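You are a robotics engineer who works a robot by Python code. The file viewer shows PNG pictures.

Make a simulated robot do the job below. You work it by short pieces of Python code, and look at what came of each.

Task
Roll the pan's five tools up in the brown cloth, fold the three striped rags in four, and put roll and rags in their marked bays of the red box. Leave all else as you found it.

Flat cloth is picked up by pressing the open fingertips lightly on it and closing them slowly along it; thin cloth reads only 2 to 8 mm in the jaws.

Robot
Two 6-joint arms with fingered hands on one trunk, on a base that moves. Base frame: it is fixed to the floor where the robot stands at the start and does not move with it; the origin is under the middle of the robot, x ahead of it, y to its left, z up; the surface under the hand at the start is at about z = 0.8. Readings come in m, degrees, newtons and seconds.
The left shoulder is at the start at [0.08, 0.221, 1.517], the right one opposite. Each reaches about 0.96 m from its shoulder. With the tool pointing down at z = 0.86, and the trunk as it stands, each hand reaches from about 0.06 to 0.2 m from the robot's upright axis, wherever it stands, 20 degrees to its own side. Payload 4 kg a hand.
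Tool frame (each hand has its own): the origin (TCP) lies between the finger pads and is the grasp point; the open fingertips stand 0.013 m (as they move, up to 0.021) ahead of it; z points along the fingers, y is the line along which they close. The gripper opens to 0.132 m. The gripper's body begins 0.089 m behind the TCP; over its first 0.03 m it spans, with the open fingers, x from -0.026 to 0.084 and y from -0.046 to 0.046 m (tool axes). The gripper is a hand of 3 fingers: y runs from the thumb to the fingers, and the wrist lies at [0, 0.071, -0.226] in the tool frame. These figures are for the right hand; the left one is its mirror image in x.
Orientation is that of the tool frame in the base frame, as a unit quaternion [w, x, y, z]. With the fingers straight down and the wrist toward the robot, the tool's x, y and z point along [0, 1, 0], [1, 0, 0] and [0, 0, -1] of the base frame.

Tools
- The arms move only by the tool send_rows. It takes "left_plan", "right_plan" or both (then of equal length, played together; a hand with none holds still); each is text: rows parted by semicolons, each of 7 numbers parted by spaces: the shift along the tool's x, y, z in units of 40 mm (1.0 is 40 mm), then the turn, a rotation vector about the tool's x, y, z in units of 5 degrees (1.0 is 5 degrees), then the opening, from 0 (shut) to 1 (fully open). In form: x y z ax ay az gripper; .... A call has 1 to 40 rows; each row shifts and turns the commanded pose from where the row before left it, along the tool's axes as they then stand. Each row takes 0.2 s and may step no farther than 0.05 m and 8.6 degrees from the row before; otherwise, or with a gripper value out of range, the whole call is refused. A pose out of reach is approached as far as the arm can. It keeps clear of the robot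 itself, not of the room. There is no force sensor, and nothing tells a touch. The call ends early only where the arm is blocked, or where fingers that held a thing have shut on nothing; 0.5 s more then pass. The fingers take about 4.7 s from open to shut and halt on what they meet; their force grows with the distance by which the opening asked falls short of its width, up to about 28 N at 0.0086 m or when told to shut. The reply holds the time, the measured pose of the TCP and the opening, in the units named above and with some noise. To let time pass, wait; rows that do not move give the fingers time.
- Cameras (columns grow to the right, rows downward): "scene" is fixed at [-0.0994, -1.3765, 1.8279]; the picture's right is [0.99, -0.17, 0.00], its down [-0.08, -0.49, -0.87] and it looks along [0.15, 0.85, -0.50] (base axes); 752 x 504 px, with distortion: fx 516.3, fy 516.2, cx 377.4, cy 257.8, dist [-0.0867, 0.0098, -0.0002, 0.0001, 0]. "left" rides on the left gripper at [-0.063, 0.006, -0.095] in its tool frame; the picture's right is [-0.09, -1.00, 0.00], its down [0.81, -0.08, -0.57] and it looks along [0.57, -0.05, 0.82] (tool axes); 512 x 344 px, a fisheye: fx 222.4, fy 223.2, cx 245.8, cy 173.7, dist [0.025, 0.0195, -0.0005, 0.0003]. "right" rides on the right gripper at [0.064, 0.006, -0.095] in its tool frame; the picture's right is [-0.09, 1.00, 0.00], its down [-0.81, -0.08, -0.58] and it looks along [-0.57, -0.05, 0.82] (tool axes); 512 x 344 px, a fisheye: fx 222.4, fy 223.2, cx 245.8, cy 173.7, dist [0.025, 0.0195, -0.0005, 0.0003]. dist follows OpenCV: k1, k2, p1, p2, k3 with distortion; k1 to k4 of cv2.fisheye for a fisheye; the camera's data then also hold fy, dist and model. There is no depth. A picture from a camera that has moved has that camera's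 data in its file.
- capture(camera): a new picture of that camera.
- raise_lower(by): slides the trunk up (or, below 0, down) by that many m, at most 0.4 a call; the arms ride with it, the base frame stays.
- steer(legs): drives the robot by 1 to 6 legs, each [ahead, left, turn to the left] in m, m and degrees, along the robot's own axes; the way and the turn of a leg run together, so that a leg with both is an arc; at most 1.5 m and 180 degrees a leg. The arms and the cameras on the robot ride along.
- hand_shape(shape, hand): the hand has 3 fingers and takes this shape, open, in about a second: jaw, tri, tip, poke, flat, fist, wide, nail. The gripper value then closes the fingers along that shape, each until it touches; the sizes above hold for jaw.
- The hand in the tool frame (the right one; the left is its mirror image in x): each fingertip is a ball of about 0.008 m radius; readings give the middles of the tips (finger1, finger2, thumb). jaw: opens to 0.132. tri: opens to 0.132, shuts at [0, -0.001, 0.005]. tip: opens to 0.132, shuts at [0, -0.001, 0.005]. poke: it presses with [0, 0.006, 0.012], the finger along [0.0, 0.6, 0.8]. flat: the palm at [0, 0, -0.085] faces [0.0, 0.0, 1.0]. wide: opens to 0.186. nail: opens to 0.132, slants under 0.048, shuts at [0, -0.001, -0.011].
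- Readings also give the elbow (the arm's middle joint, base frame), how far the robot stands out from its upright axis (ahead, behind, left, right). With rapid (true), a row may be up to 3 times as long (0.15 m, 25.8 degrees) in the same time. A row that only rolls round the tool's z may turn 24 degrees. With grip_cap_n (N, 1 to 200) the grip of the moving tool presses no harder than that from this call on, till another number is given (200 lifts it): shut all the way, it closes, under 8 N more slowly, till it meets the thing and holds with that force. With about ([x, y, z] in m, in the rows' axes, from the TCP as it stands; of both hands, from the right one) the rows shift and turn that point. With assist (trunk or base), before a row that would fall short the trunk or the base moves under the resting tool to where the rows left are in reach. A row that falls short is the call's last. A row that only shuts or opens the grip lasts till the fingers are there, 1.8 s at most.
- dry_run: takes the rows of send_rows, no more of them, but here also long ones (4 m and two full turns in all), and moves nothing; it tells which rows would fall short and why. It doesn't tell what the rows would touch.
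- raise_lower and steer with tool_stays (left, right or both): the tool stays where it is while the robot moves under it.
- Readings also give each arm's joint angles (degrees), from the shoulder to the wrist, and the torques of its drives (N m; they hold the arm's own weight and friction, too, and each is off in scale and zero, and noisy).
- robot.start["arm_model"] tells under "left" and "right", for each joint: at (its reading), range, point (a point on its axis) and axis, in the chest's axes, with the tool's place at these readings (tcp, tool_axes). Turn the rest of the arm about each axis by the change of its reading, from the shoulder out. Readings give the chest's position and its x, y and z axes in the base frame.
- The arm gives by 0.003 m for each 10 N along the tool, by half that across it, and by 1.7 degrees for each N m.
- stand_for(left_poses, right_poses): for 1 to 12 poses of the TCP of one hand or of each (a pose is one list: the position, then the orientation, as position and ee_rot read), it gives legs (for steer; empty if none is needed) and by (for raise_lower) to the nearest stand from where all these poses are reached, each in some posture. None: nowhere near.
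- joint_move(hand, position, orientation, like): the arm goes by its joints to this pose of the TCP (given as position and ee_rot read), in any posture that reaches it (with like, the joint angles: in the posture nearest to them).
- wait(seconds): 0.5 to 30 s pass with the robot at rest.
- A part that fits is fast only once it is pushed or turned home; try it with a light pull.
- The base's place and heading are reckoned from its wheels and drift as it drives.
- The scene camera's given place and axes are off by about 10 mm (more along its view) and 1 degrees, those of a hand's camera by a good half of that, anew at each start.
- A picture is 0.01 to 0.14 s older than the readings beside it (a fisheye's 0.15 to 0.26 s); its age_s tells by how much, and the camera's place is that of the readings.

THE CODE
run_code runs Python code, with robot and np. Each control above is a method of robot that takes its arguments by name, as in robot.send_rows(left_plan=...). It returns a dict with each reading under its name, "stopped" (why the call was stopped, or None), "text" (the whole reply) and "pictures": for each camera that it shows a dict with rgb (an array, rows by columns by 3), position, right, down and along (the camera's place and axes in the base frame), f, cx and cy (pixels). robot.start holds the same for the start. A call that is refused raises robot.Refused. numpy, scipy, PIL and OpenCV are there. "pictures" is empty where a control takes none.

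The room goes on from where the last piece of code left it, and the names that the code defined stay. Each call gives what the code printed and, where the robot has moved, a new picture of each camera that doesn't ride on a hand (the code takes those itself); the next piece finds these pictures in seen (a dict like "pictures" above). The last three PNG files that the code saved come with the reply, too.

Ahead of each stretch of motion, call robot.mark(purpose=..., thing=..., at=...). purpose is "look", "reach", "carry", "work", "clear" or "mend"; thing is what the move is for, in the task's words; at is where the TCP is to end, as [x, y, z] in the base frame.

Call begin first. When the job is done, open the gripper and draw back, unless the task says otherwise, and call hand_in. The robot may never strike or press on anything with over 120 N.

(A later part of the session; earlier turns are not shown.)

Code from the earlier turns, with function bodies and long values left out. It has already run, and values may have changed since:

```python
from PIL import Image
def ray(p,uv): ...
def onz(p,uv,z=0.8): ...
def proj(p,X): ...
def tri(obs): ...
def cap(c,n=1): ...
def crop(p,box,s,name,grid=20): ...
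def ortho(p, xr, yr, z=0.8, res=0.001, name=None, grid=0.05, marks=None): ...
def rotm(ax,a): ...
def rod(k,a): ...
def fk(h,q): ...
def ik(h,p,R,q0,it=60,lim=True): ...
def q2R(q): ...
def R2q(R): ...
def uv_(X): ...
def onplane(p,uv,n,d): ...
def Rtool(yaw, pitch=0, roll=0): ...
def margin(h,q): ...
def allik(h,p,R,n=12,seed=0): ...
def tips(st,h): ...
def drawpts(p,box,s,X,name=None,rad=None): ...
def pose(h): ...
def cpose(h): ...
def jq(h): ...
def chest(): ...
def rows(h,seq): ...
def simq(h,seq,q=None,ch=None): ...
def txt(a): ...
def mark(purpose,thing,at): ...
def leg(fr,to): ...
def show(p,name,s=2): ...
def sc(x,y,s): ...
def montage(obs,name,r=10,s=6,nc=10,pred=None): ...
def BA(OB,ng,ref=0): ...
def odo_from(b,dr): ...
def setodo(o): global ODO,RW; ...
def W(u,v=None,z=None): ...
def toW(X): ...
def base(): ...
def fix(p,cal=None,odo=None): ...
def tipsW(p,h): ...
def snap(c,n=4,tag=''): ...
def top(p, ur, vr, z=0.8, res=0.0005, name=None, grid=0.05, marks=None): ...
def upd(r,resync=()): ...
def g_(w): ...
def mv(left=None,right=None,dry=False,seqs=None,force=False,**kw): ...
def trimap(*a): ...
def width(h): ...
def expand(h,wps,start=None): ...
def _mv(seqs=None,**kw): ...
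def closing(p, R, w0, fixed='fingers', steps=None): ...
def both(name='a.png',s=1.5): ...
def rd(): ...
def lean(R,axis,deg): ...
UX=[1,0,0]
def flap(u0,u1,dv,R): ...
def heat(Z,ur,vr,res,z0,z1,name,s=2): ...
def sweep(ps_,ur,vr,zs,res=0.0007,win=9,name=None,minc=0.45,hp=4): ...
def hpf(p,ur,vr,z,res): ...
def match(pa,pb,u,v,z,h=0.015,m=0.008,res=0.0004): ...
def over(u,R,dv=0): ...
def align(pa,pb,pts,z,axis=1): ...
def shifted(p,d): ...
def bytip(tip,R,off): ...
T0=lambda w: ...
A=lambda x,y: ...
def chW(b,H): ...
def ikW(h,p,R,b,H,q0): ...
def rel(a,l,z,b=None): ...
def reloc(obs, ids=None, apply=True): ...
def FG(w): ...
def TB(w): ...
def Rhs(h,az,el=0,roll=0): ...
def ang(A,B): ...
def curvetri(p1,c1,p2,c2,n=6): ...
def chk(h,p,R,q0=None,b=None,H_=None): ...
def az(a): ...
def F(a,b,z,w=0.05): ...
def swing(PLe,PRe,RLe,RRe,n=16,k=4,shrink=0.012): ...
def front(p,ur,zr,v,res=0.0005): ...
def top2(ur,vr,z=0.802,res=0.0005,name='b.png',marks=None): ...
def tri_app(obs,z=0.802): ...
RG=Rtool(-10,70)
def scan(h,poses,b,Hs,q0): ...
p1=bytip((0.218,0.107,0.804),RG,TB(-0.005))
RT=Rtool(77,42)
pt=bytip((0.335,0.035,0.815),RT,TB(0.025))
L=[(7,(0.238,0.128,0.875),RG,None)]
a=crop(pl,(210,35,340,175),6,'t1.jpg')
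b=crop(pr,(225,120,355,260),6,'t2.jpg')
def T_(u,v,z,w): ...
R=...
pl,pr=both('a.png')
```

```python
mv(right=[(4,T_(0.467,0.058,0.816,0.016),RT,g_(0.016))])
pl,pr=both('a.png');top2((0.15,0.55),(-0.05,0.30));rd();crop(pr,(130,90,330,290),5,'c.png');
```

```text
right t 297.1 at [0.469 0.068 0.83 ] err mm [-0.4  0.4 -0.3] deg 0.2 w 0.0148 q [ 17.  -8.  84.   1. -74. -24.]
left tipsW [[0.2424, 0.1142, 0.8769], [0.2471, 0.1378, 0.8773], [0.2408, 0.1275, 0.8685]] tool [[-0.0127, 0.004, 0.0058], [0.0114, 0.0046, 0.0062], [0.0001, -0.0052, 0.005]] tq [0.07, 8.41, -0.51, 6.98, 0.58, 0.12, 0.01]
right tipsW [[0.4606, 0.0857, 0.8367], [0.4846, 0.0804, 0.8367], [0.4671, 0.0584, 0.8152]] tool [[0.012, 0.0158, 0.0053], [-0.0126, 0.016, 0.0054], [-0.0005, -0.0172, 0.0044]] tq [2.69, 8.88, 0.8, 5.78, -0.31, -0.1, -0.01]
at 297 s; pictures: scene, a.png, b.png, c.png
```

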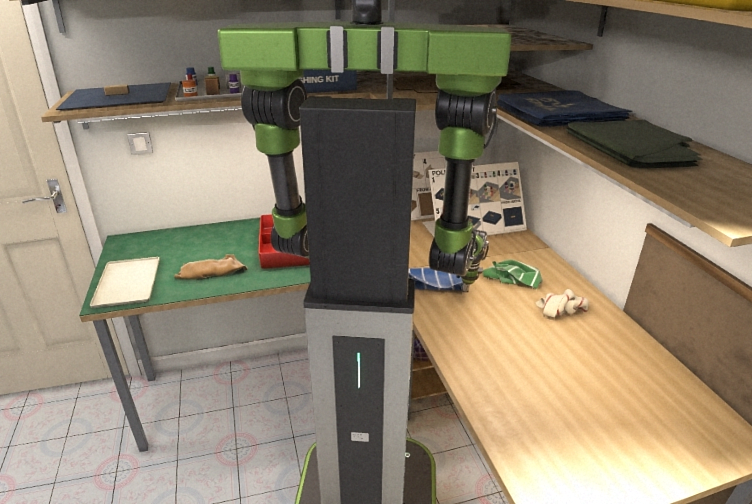

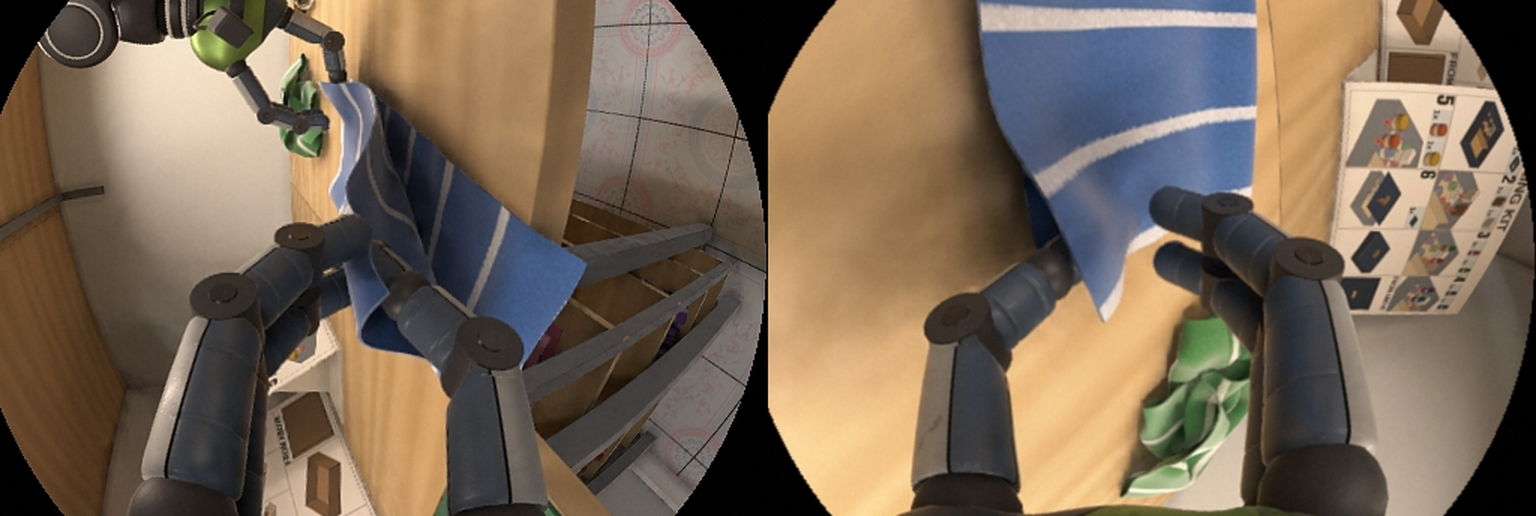

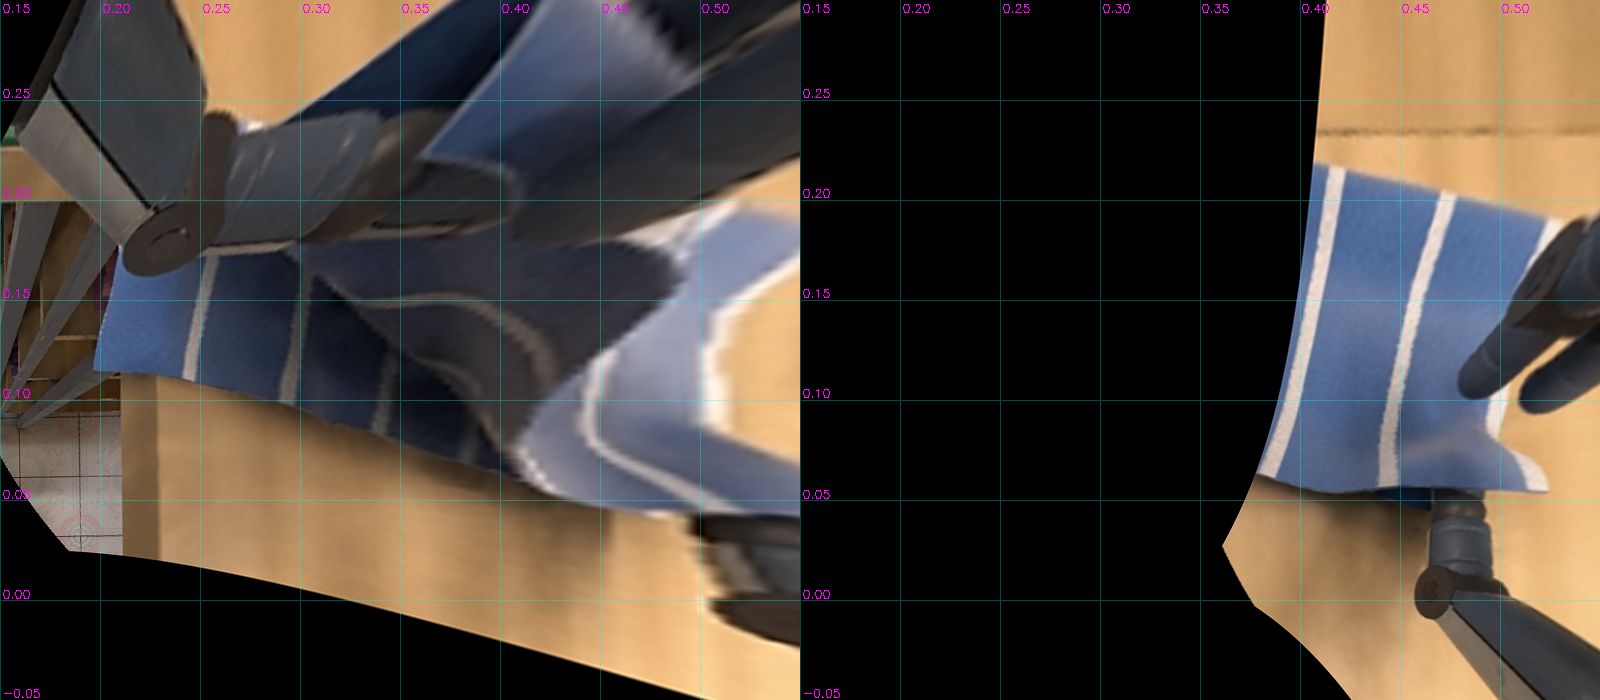

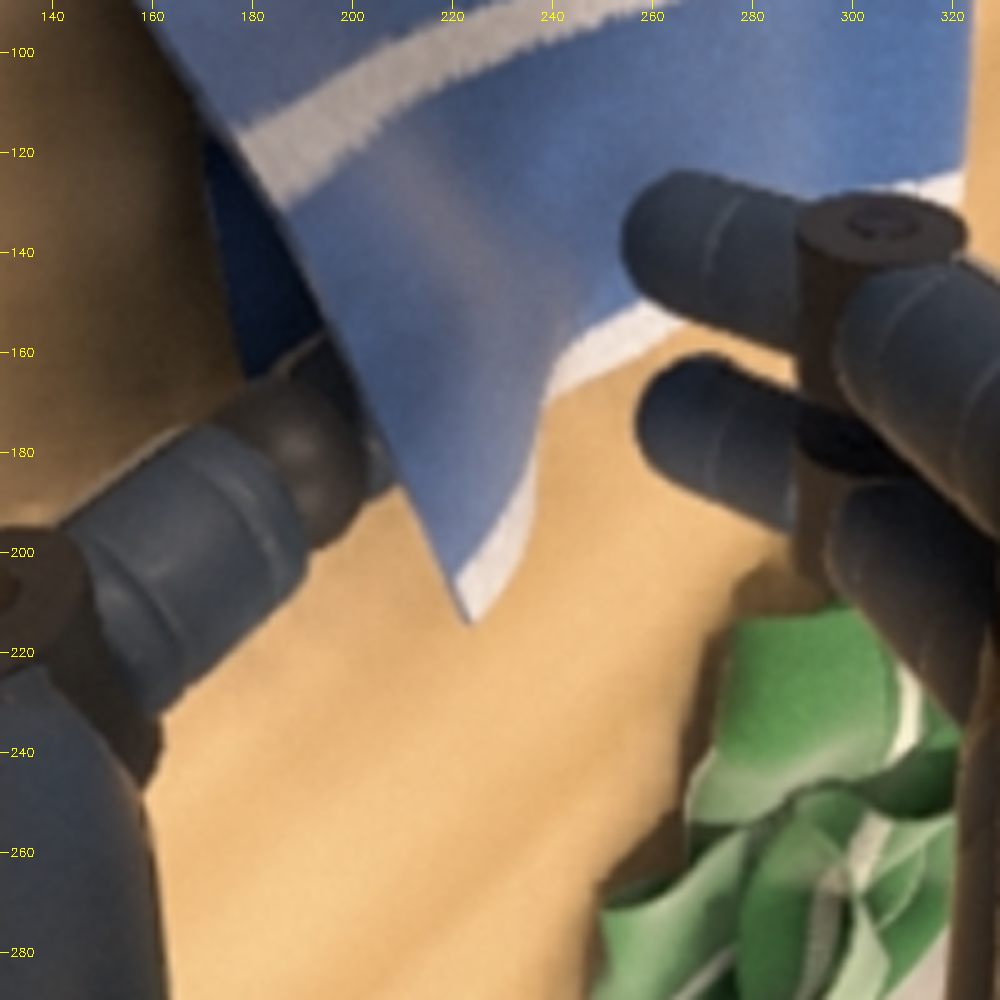

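```python
mv(right=[(5,T_(0.468,0.061,0.8175,-0.005),RT,0.0)],grip_cap_n=20)
e1=az(-16);e2=az(74)
FL=np.array([0.225,0.133,0])-0.016*e2;FR=np.array([0.4675,0.063,0])-0.016*e2
TIP=[0,0,0.005]
def LP(s,h,R): return bytip(FL+s*e2+[0,0,0.802+h],R,TIP)
def RP(s,h,R): return bytip(FR+s*e2+[0,0,0.802+h],R,TIP)
RGL=Rtool(-14,70);RT2=Rtool(75,48)
L=[(5,LP(0.075,0.085,RGL),RGL,None),(4,LP(0.135,0.122,RGL),RGL,None),(3,LP(0.17,0.122,RGL),RGL,None)]
R=[(5,RP(0.075,0.08,RT2),RT2,None),(4,RP(0.135,0.122,RT2),RT2,None),(3,RP(0.17,0.122,RT2),RT2,None)]
mv(left=L,right=R,dry=True)
mark('mend','blue rag',(L[-1][1]+R[-1][1])/2)
mv(left=L,right=R)
pl,pr=both('a.png');top2((0.15,0.55),(-0.05,0.30));rd()
```

```text
right t 298.7 at [0.468 0.063 0.825] err mm [-0.   0.   0.1] deg 0.2 w 0.0 q [ 18.  -9.  84.   1. -73. -25.]
left n 12 step 0.020 rot 0.8 ikerr 0.0000@10 margin [ 92.  68.  40. 132.  46.  82.] dq 5 qend [ -7.  27.  42.  32. -66. -90.]
right n 12 step 0.021 rot 1.3 ikerr 0.0000@6 margin [ 90.  58.  57. 161.  33. 148.] dq 2 qend [ 11.   7.  82.   2. -81. -15.]
left t 301.7 at [0.263 0.282 0.926] err mm [-0.4  0.   0.2] deg 0.2 w 0.0 q [ -8.  26.  44.  32. -66. -89.]
right t 301.7 at [0.509 0.208 0.927] err mm [-0.3  0.2 -0.5] deg 0.4 w 0.0 q [ 11.   6.  83.   2. -82. -16.]
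left tipsW [[0.266, 0.2682, 0.9277], [0.2725, 0.2915, 0.9281], [0.2654, 0.2816, 0.9193]] tool [[-0.0127, 0.004, 0.0058], [0.0114, 0.0046, 0.0062], [0.0001, -0.0052, 0.005]] tq [-0.2, 16.87, -0.53, 6.58, 0.44, 0.05, 0.0]
right tipsW [[0.4993, 0.2178, 0.9277], [0.5226, 0.2111, 0.926], [0.5086, 0.2085, 0.9205]] tool [[0.0117, 0.0056, 0.0049], [-0.0126, 0.0041, 0.0056], [0.0003, -0.0041, 0.0048]] tq [3.12, 16.91, 0.33, 6.6, -0.23, 0.09, -0.06]
at 302 s; pictures: scene, a.png, b.png
```

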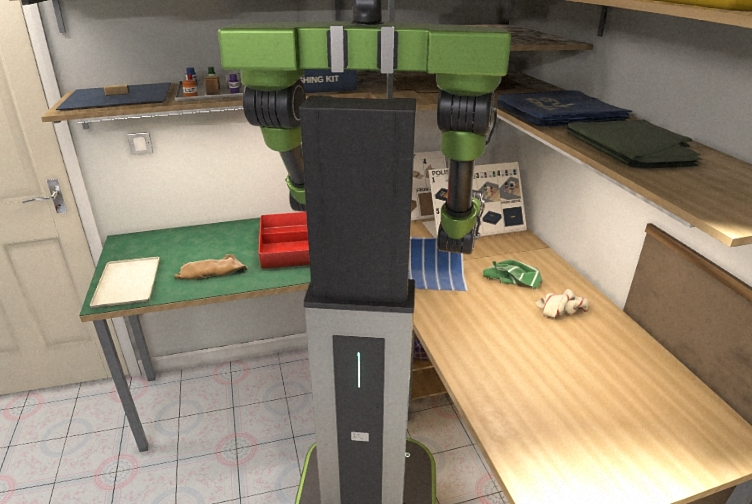

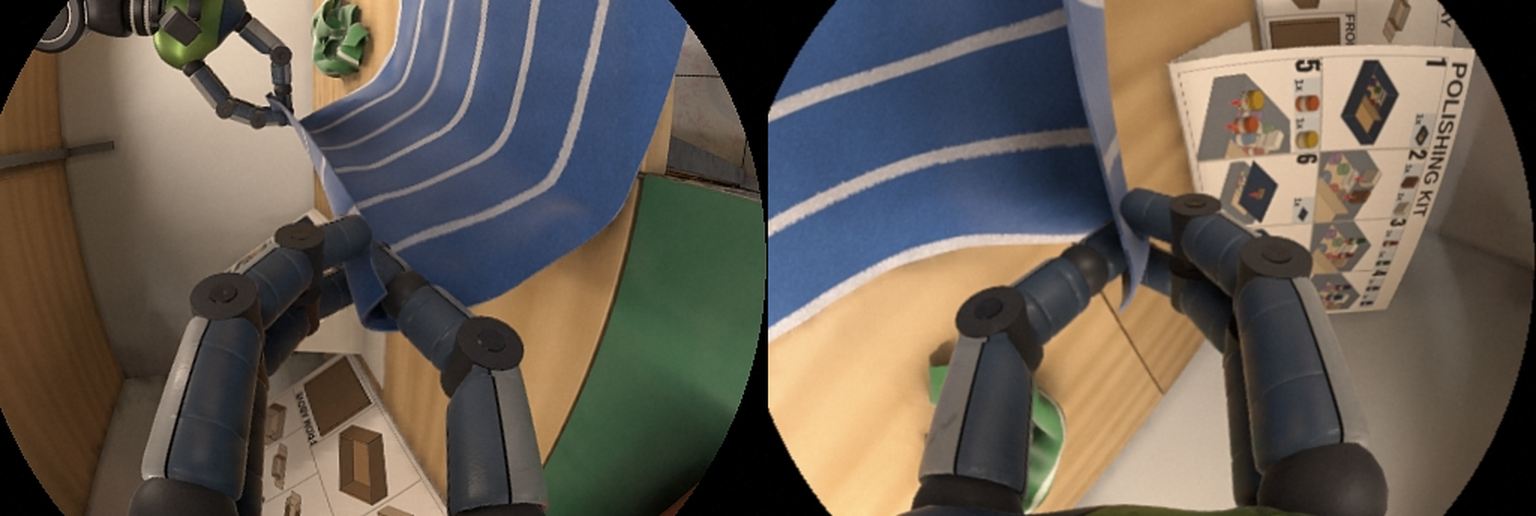

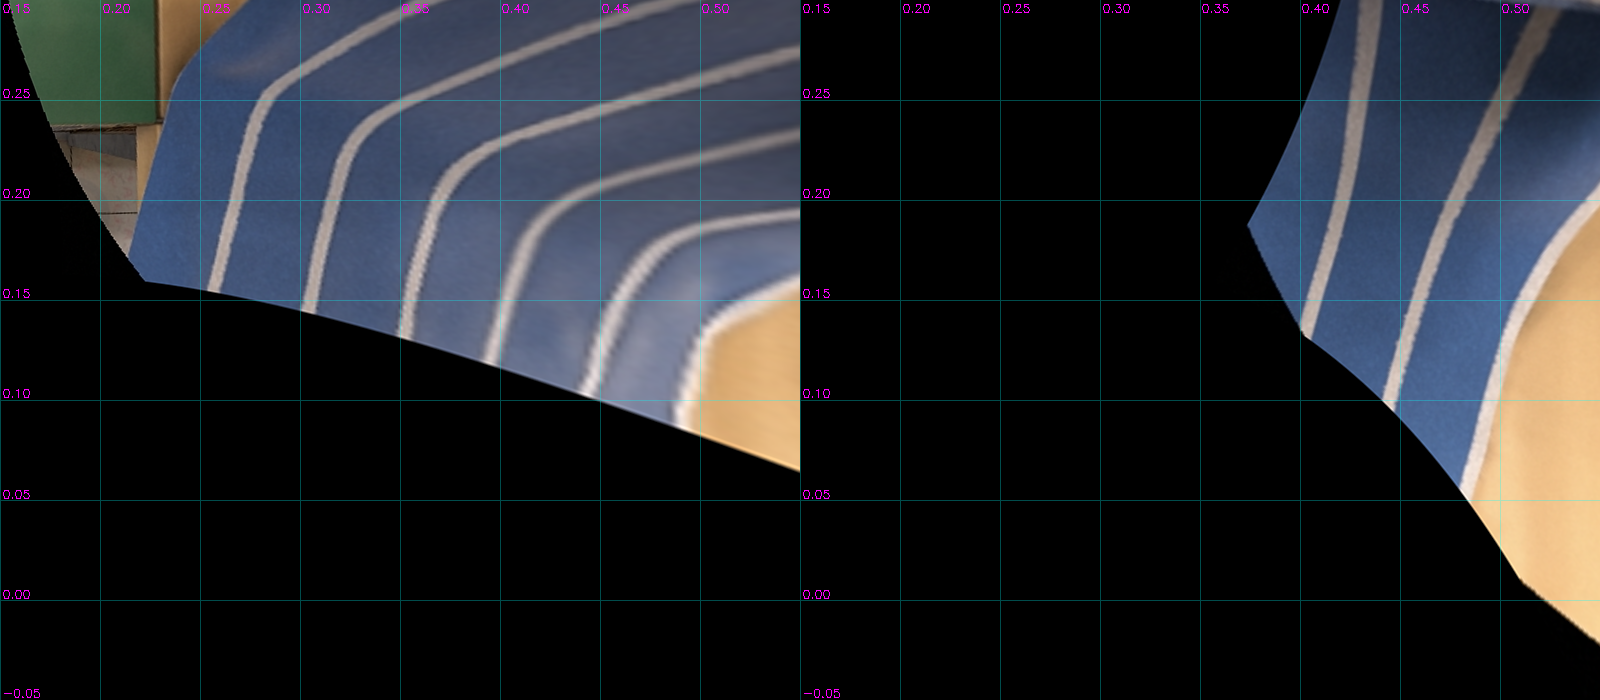

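```python
RT3=Rtool(75,44)
L=[(3,LP(0.125,0.104,RGL),RGL,None),(4,LP(0.075,0.057,RGL),RGL,None),(3,LP(0.04,0.025,RGL),RGL,None)]
R=[(3,RP(0.125,0.104,RT2),RT2,None),(4,RP(0.075,0.057,RT2),RT2,None),(3,RP(0.04,0.025,RT3),RT3,None)]
mark('work','blue rag',(L[-1][1]+R[-1][1])/2)
mv(left=L,right=R)
pl,pr=both('a.png');top2((0.15,0.55),(-0.05,0.30));rd()
ps=snap('scene');top(ps,(0.15,0.55),(-0.05,0.30),0.802,0.0005,'c.png');
```

```text
left t 304.4 at [0.227 0.157 0.829] err mm [-0.2  0.   0.2] deg 0.1 w 0.0 q [-11.  11.  48.  36. -55. -93.]
right t 304.4 at [0.473 0.083 0.831] err mm [-0.1  0.6  0.2] deg 0.5 w 0.0 q [ 16.  -7.  83.   2. -71. -21.]
left tipsW [[0.2304, 0.1433, 0.8307], [0.2368, 0.1665, 0.8311], [0.2297, 0.1566, 0.8223]] tool [[-0.0127, 0.004, 0.0058], [0.0114, 0.0046, 0.0062], [0.0001, -0.0052, 0.005]] tq [0.18, 10.55, -0.13, 6.22, 0.41, -0.11, 0.04]
right tipsW [[0.4638, 0.0935, 0.8313], [0.4871, 0.0866, 0.8296], [0.4728, 0.0837, 0.8249]] tool [[0.0117, 0.0056, 0.0049], [-0.0126, 0.0041, 0.0056], [0.0004, -0.0039, 0.0045]] tq [2.37, 8.3, 0.54, 5.75, -0.33, -0.12, -0.04]
at 304 s; pictures: scene, a.png, b.png, c.png
```

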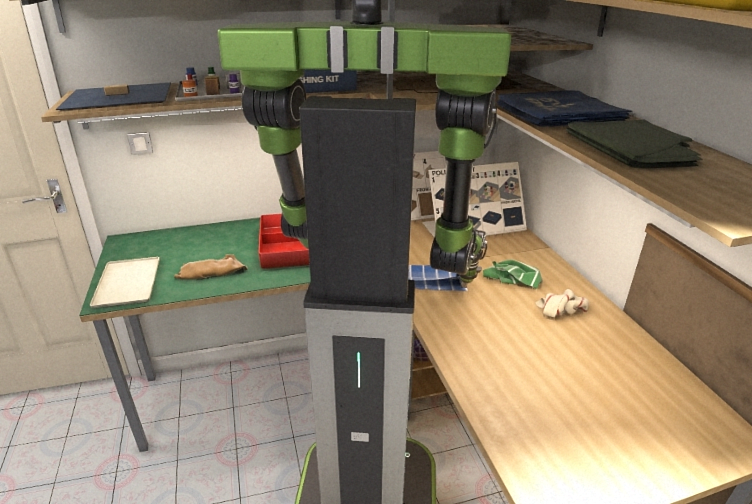

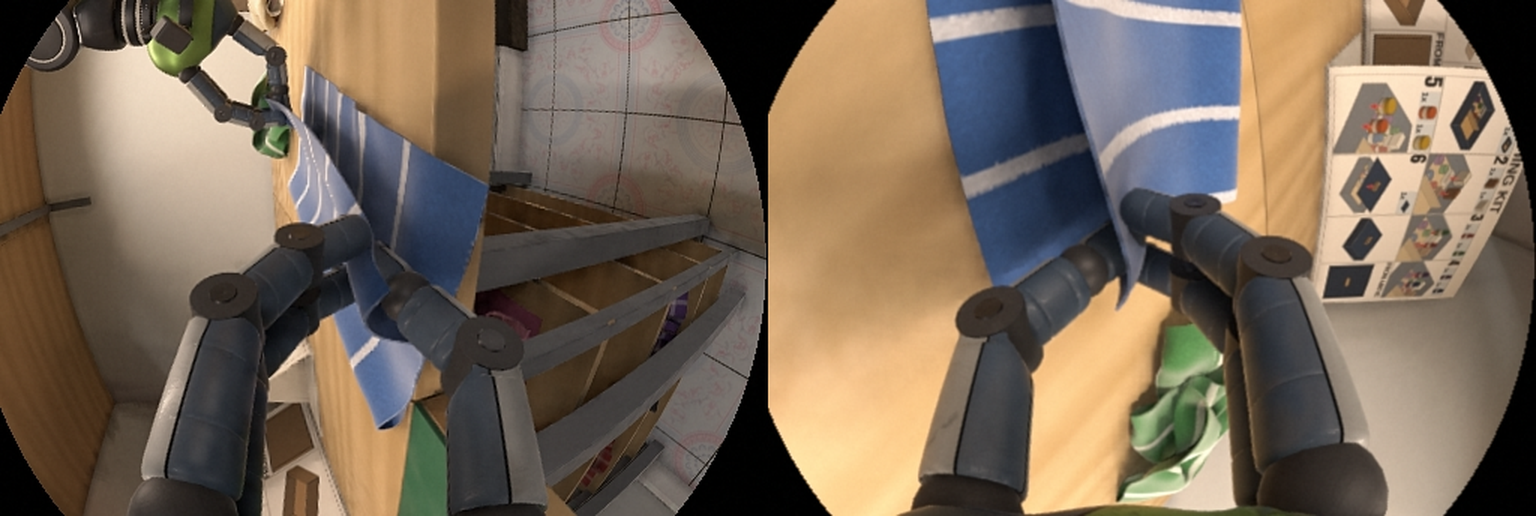

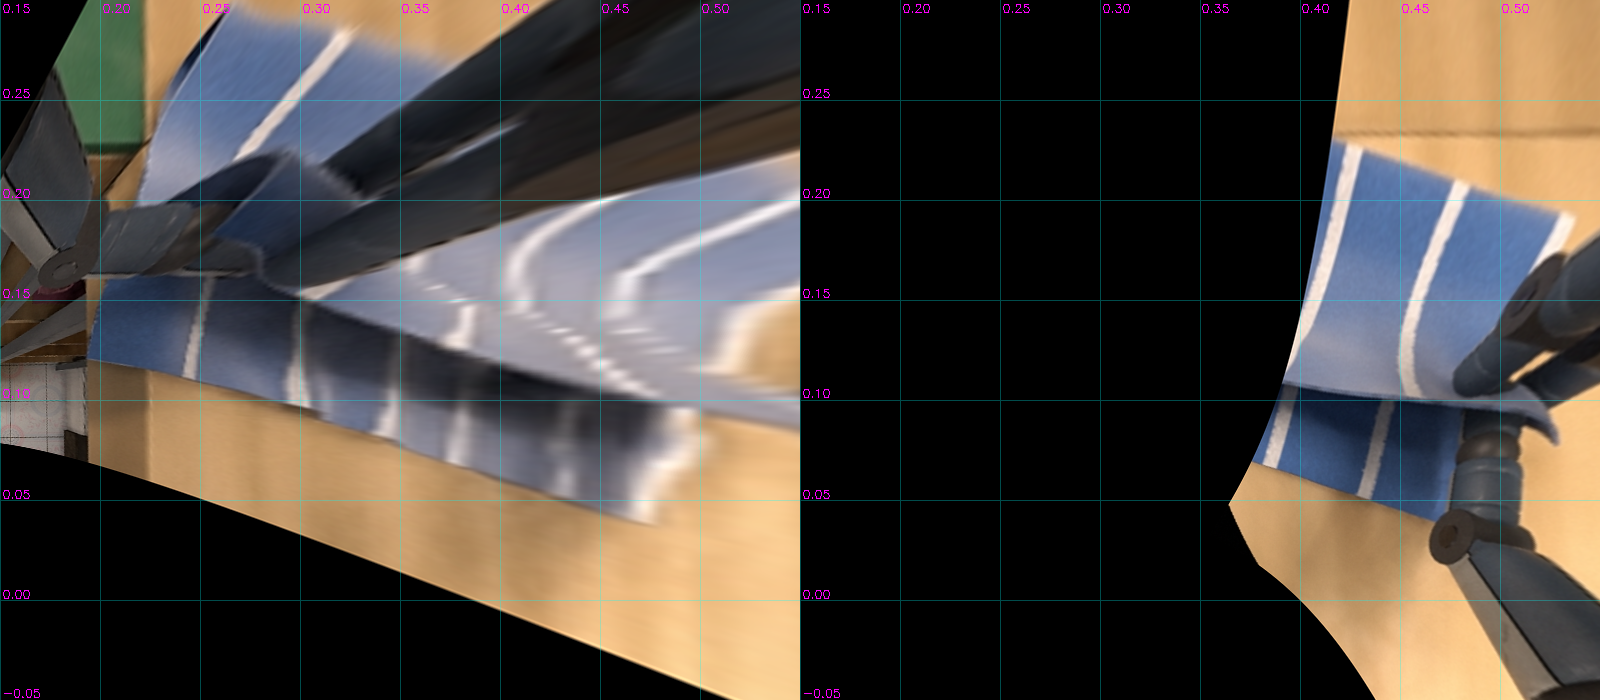

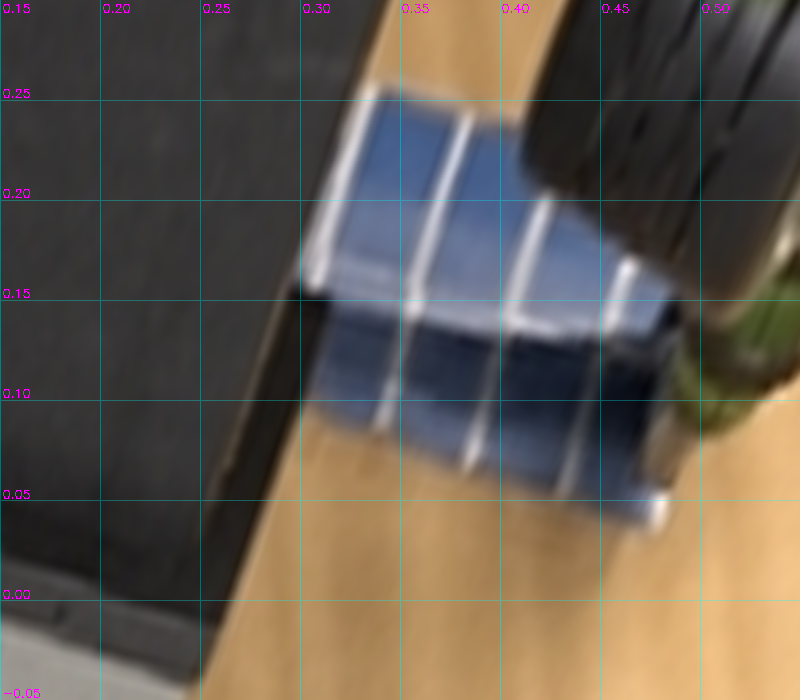

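```python
pLf=bytip((0.224,0.131,0.8155),RGL,TIP);pRf=bytip((0.462,0.056,0.8165),RT3,TIP)
mv(left=[(4,pLf,RGL,None)],right=[(4,pRf,RT3,None)])
pl,pr=both('a.png');top2((0.15,0.55),(-0.05,0.30));rd()
ps=snap('scene');top(ps,(0.15,0.55),(-0.05,0.30),0.802,0.0005,'c.png');
```

```text
left t 305.6 at [0.22  0.132 0.817] err mm [ 0.2  0.3 -0. ] deg 0.1 w 0.0 q [-12.   8.  50.  36. -54. -93.]
right t 305.6 at [0.461 0.053 0.82 ] err mm [-0.   0.1 -0.1] deg 0.5 w 0.0 q [ 18. -11.  84.   2. -69. -23.]
left tipsW [[0.2231, 0.1184, 0.819], [0.2296, 0.1417, 0.8194], [0.2225, 0.1318, 0.8106]] tool [[-0.0127, 0.004, 0.0058], [0.0114, 0.0046, 0.0062], [0.0001, -0.0052, 0.005]] tq [-0.22, 9.47, -0.47, 5.48, 0.55, 0.01, -0.07]
right tipsW [[0.4517, 0.063, 0.8205], [0.475, 0.0561, 0.8188], [0.4607, 0.0532, 0.8141]] tool [[0.0117, 0.0056, 0.0049], [-0.0126, 0.0041, 0.0056], [0.0004, -0.0039, 0.0045]] tq [2.87, 5.35, 0.49, 6.01, -0.34, -0.07, 0.01]
at 306 s; pictures: scene, a.png, b.png, c.png
```

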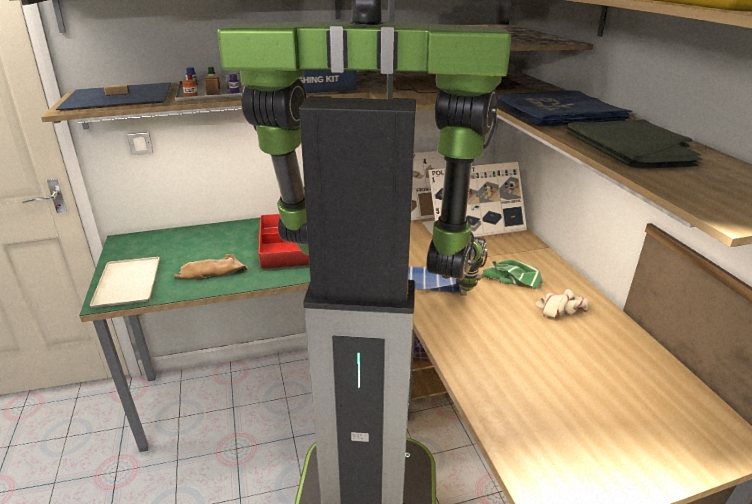

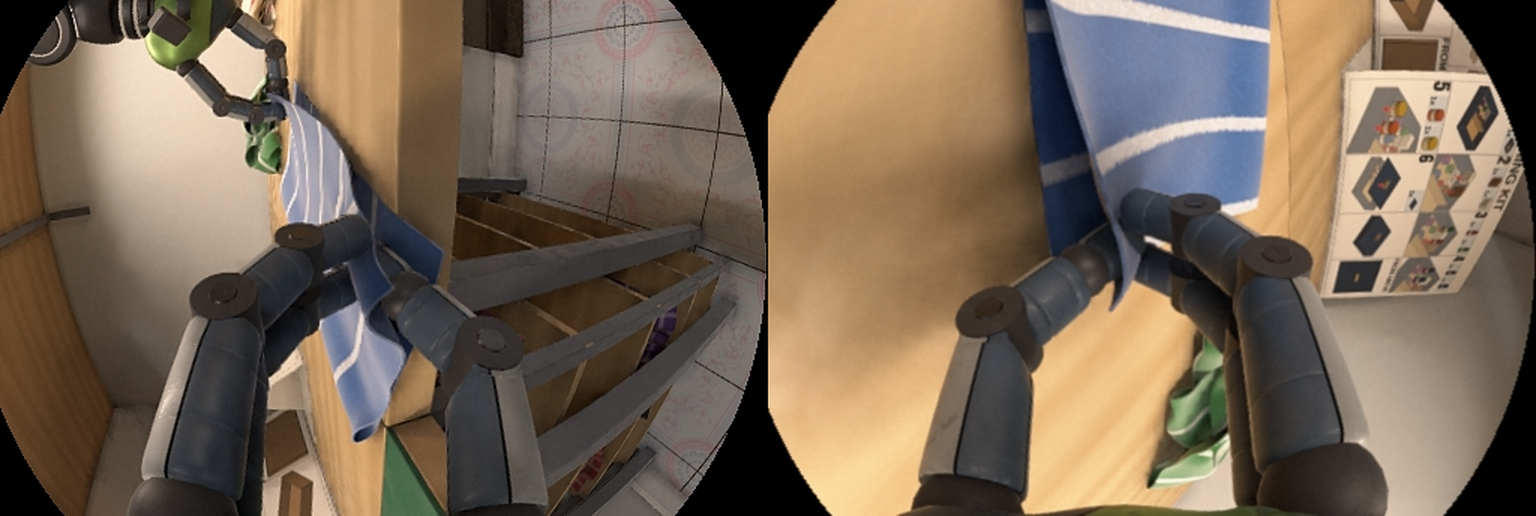

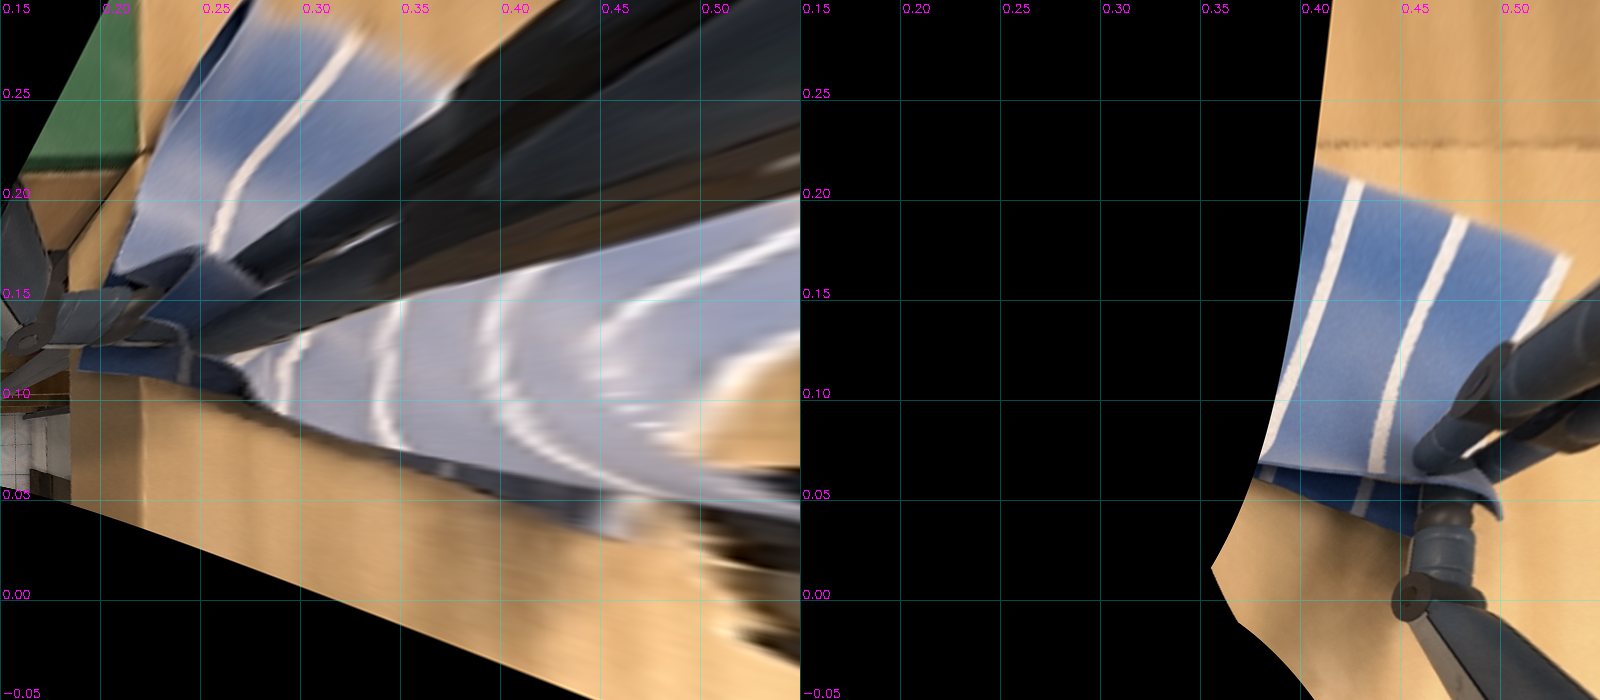

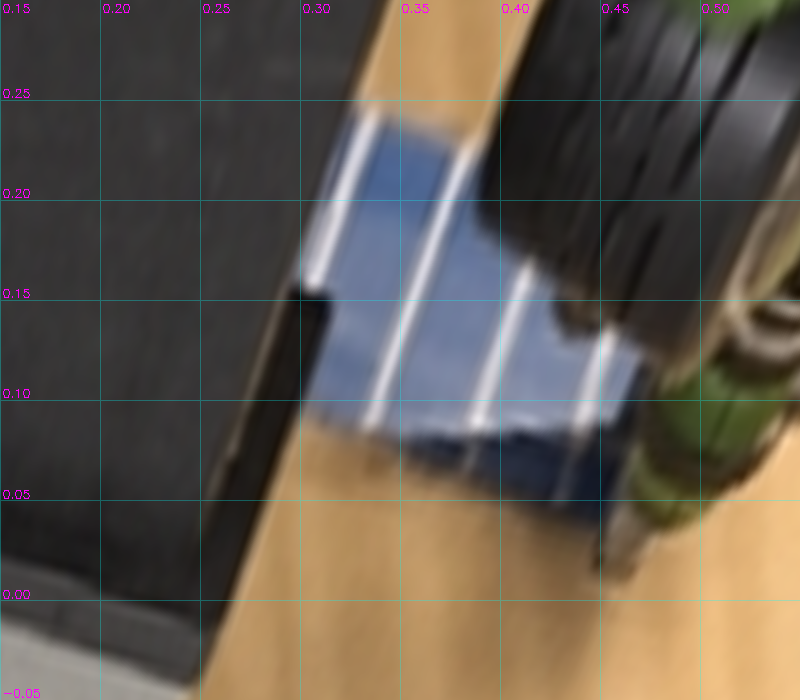

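```python
t0=np.array([0.4607,0.0532,0.8135]);d=az(-50)
R=[(3,bytip(t0,RT3,TB(0.016)),RT3,g_(0.016)),(4,bytip(t0+0.04*d,RT3,TB(0.016)),RT3,None),(5,(0.50,0.0,0.91),Rtool(80,38),g_(0.06))]
mark('clear','blue rag',R[-1][1])
mv(right=R)
pl,pr=both('a.png');top2((0.15,0.55),(-0.05,0.30));rd()
ps=snap('scene');top(ps,(0.15,0.55),(-0.05,0.30),0.802,0.0005,'c.png');
```

```text
right t 308.6 at [0.5  0.   0.91] err mm [-0.2  0.  -0.3] deg 0.2 w 0.0601 q [ 30. -14. 103.  -1. -91. -40.]
left tipsW [[0.2231, 0.1182, 0.8189], [0.2296, 0.1415, 0.8193], [0.2225, 0.1316, 0.8105]] tool [[-0.0127, 0.004, 0.0058], [0.0114, 0.0046, 0.0062], [0.0001, -0.0052, 0.005]] tq [0.08, 9.26, -0.48, 6.1, 0.47, -0.07, 0.02]
right tipsW [[0.4936, 0.0349, 0.9288], [0.5174, 0.03, 0.9291], [0.4951, -0.0287, 0.8823]] tool [[0.0121, 0.038, 0.0055], [-0.0122, 0.0376, 0.0048], [-0.0003, -0.0398, 0.0036]] tq [3.47, 7.0, 0.43, 6.47, -0.27, -0.31, -0.04]
at 309 s; pictures: scene, a.png, b.png, c.png
```

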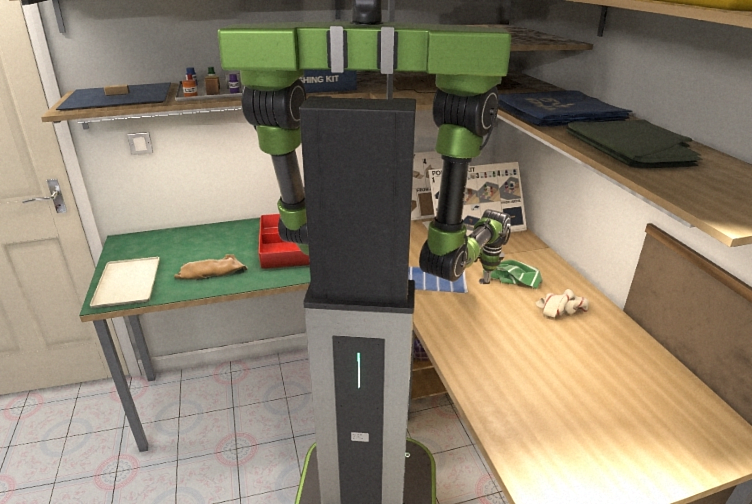

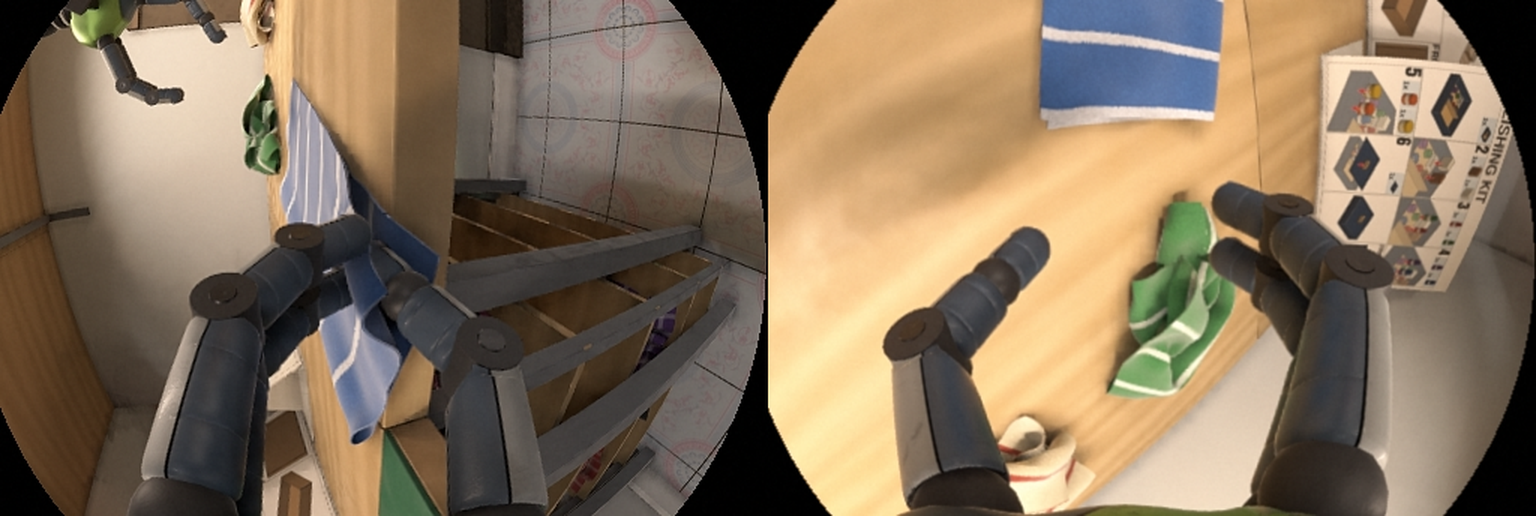

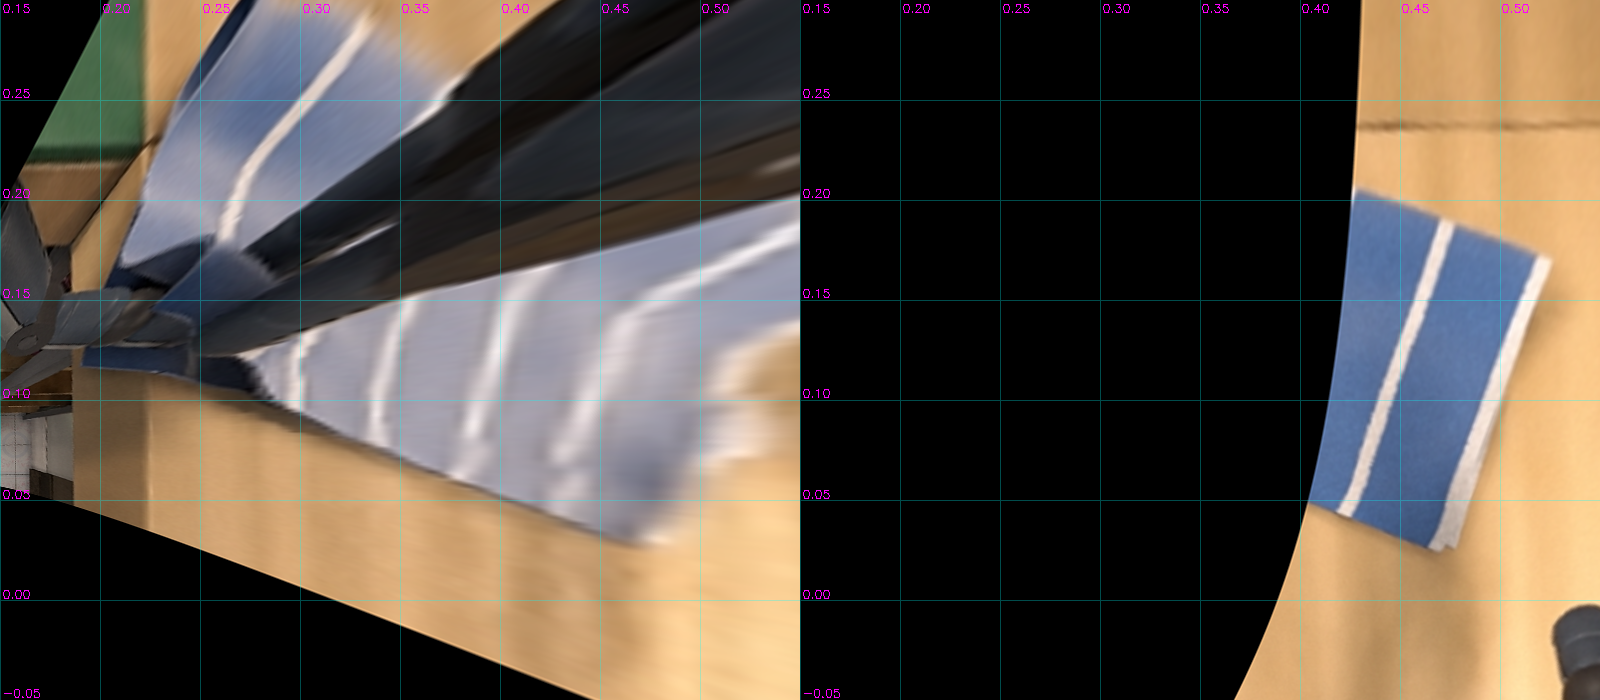

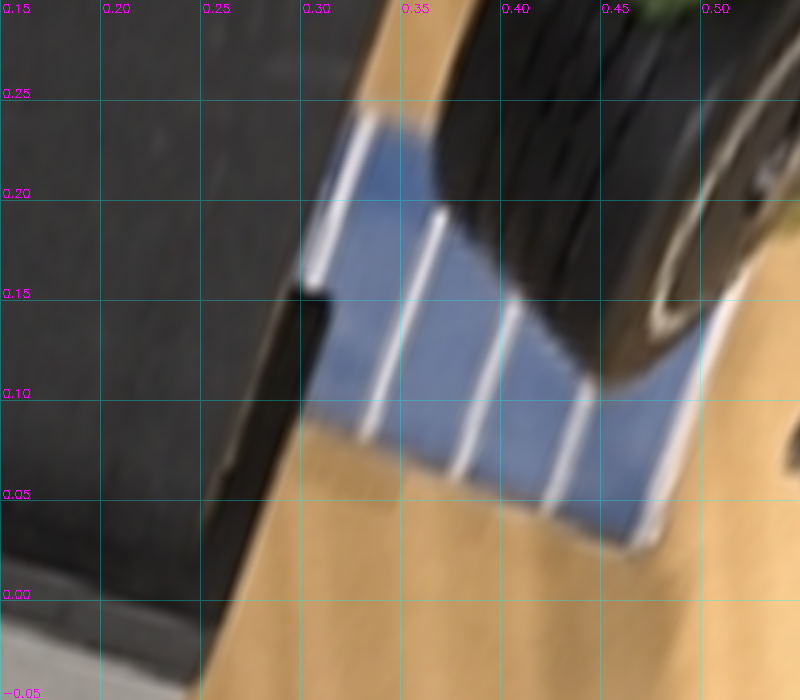

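```python
t0=np.array([0.2225,0.1316,0.8105])
RGM=Rtool(-16,70)
L=[(3,bytip(t0+[-0.012,-0.001,0],RGL,TB(-0.008)),RGL,None),(3,bytip(t0+[-0.013,-0.001,-0.002],RGL,TB(0.016)),RGL,g_(0.016)),(4,bytip((0.172,0.135,0.798),RGL,TB(0.04)),RGL,g_(0.04)),(4,bytip((0.172,0.175,0.768),RGM,TB(0.05)),RGM,g_(0.05))]
mark('reach','blue rag',L[-1][1])
mv(left=L,dry=True)
mv(left=L)
pA=pl;pl=snap('left');crop(pl,(60,0,460,344),3,'a.png');rd()
```

```text
left n 14 step 0.015 rot 0.5 ikerr 0.0001@13 margin [ 95.  69.  30. 125.  56.  64.] dq 8 qend [  -4.   17.   32.   39.  -52. -108.]
left t 312.1 at [0.18  0.173 0.801] err mm [0.2 0.5 0.1] deg 0.3 w 0.0495 q [  -4.   16.   34.   38.  -53. -107.]
left tipsW [[0.1922, 0.1571, 0.8302], [0.1984, 0.1809, 0.83], [0.1718, 0.1752, 0.7682]] tool [[-0.0122, 0.0327, 0.0055], [0.0124, 0.0323, 0.005], [-0.0004, -0.034, 0.0038]] tq [0.13, 12.38, -0.48, 4.75, 0.35, -0.12, 0.05]
right tipsW [[0.4939, 0.0347, 0.9287], [0.5177, 0.0298, 0.929], [0.4954, -0.0289, 0.8822]] tool [[0.0121, 0.038, 0.0055], [-0.0122, 0.0376, 0.0048], [-0.0003, -0.0398, 0.0036]] tq [2.9, 5.54, 0.02, 6.55, -0.2, -0.15, -0.06]
at 312 s; pictures: scene, a.png
```

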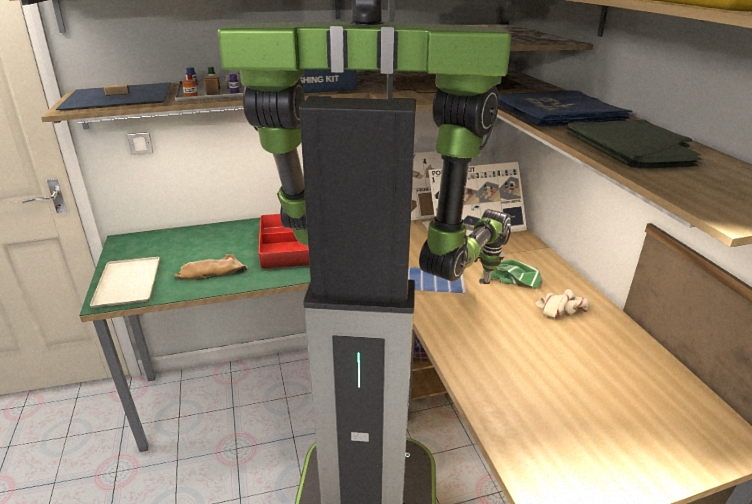

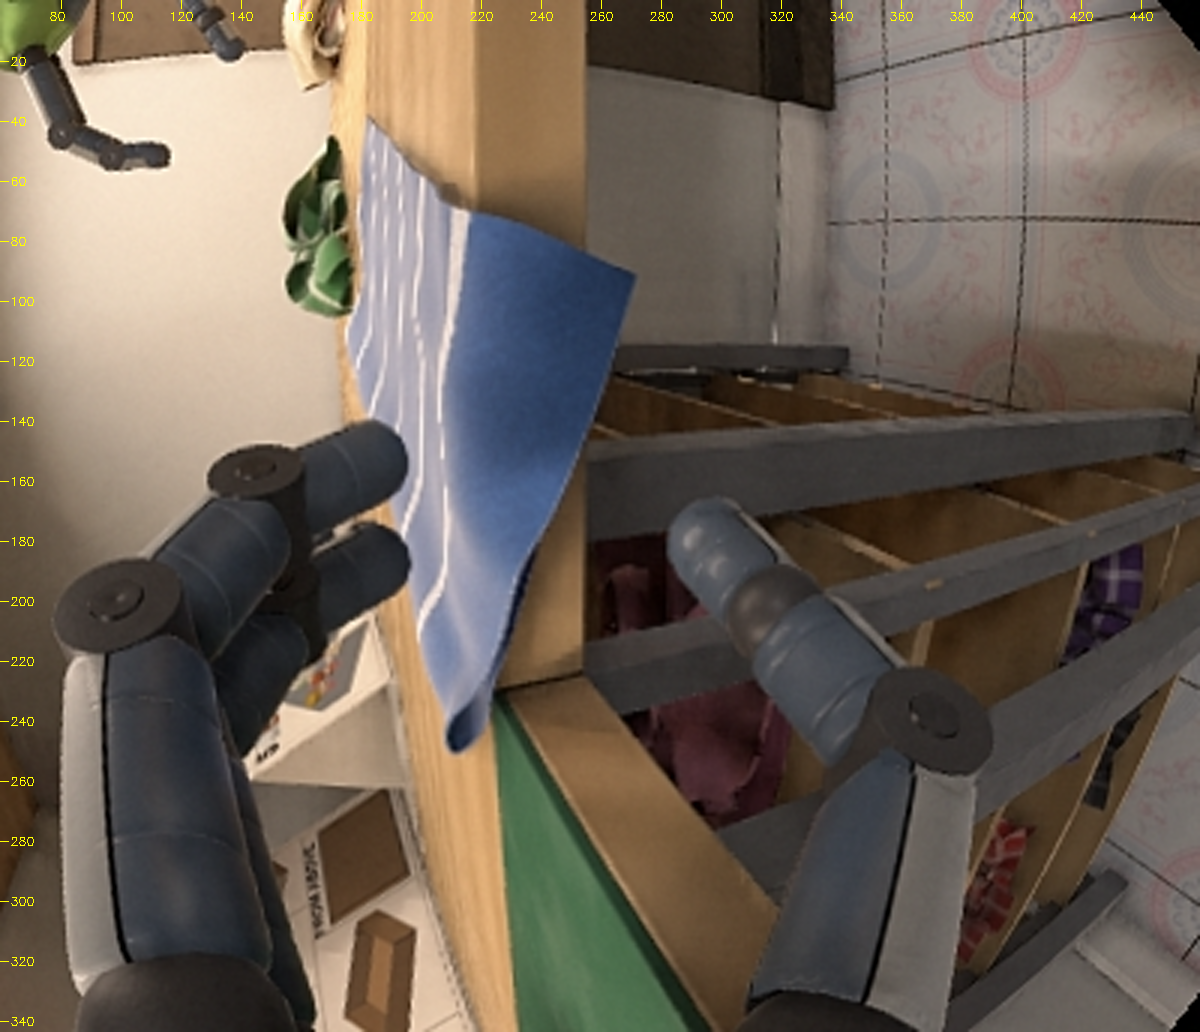

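```python
print(pl['position'])
for nm,uv in [('corner',(271,91)),('e',(257,140)),('e',(246,165)),('e',(238,182)),('e',(230,205)),('fold',(212,250)),('S5 end',(213,70)),('S5 mid',(208,160)),('table bottom',(254,180))]:
    print(nm,uv,[onplane(pl,[uv],UX,u)[0].round(3).tolist() for u in(0.205,0.212,0.22,0.229,0.24,0.25)])
```

```text
[0.073 0.127 0.837]
corner (271, 91) [[0.205, 0.125, 0.769], [0.212, 0.125, 0.766], [0.22, 0.125, 0.761], [0.229, 0.125, 0.757], [0.24, 0.124, 0.751], [0.25, 0.124, 0.746]]
e (257, 140) [[0.205, 0.157, 0.779], [0.212, 0.159, 0.776], [0.22, 0.161, 0.772], [0.229, 0.163, 0.768], [0.24, 0.165, 0.763], [0.25, 0.167, 0.759]]
e (246, 165) [[0.205, 0.173, 0.787], [0.212, 0.176, 0.784], [0.22, 0.179, 0.781], [0.229, 0.182, 0.777], [0.24, 0.186, 0.773], [0.25, 0.189, 0.769]]
e (238, 182) [[0.205, 0.185, 0.793], [0.212, 0.188, 0.79], [0.22, 0.191, 0.787], [0.229, 0.195, 0.784], [0.24, 0.2, 0.781], [0.25, 0.204, 0.777]]
e (230, 205) [[0.205, 0.201, 0.799], [0.212, 0.205, 0.797], [0.22, 0.21, 0.794], [0.229, 0.215, 0.792], [0.24, 0.221, 0.788], [0.25, 0.226, 0.786]]
fold (212, 250) [[0.205, 0.237, 0.814], [0.212, 0.243, 0.813], [0.22, 0.25, 0.812], [0.229, 0.257, 0.81], [0.24, 0.266, 0.808], [0.25, 0.275, 0.807]]
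S5 end (213, 70) [[0.205, 0.113, 0.807], [0.212, 0.112, 0.806], [0.22, 0.111, 0.804], [0.229, 0.11, 0.802], [0.24, 0.109, 0.799], [0.25, 0.107, 0.797]]
S5 mid (208, 160) [[0.205, 0.167, 0.812], [0.212, 0.169, 0.811], [0.22, 0.172, 0.809], [0.229, 0.174, 0.808], [0.24, 0.178, 0.805], [0.25, 0.181, 0.804]]
table bottom (254, 180) [[0.205, 0.185, 0.781], [0.212, 0.188, 0.778], [0.22, 0.192, 0.774], [0.229, 0.196, 0.77], [0.24, 0.2, 0.766], [0.25, 0.205, 0.761]]
at 312 s; pictures: none, as the robot has not moved
```

```python
vg=0.181
L=[(4,bytip((0.218,vg,0.768),RGM,TB(0.05)),RGM,g_(0.05)),(5,bytip((0.2208,vg,0.793),RGM,TB(0.022)),RGM,g_(0.022))]
mark('reach','blue rag',bytip((0.222,vg,0.803),RGM,TB(-0.005)))
mv(left=L)
pl=snap('left');crop(pl,(140,40,380,280),4,'a.png');rd()
```

```text
left n 9 step 0.016 rot 0.0 ikerr 0.0024@3 margin [ 98.  85.  10. 118.  64.  59.] dq 12 qend [  -9.   22.   28.   40.  -50. -104.]
Traceback (most recent call last):
  File "code141", line 4, in <module>
    mv(left=L)
    ~~^^^^^^^^
  File "code17", line 17, in mv
    return _mv(seqs=S,**kw)
  File "code30", line 4, in _mv
    r=__mv(seqs=seqs,**kw)
  File "code7", line 64, in mv
    if not ok: raise RuntimeError('plan not ok')
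               ^^^^^^^^^^^^^^^^^^^^^^^^^^^^^^^^^
RuntimeError: plan not ok
at 312 s; pictures: scene
```

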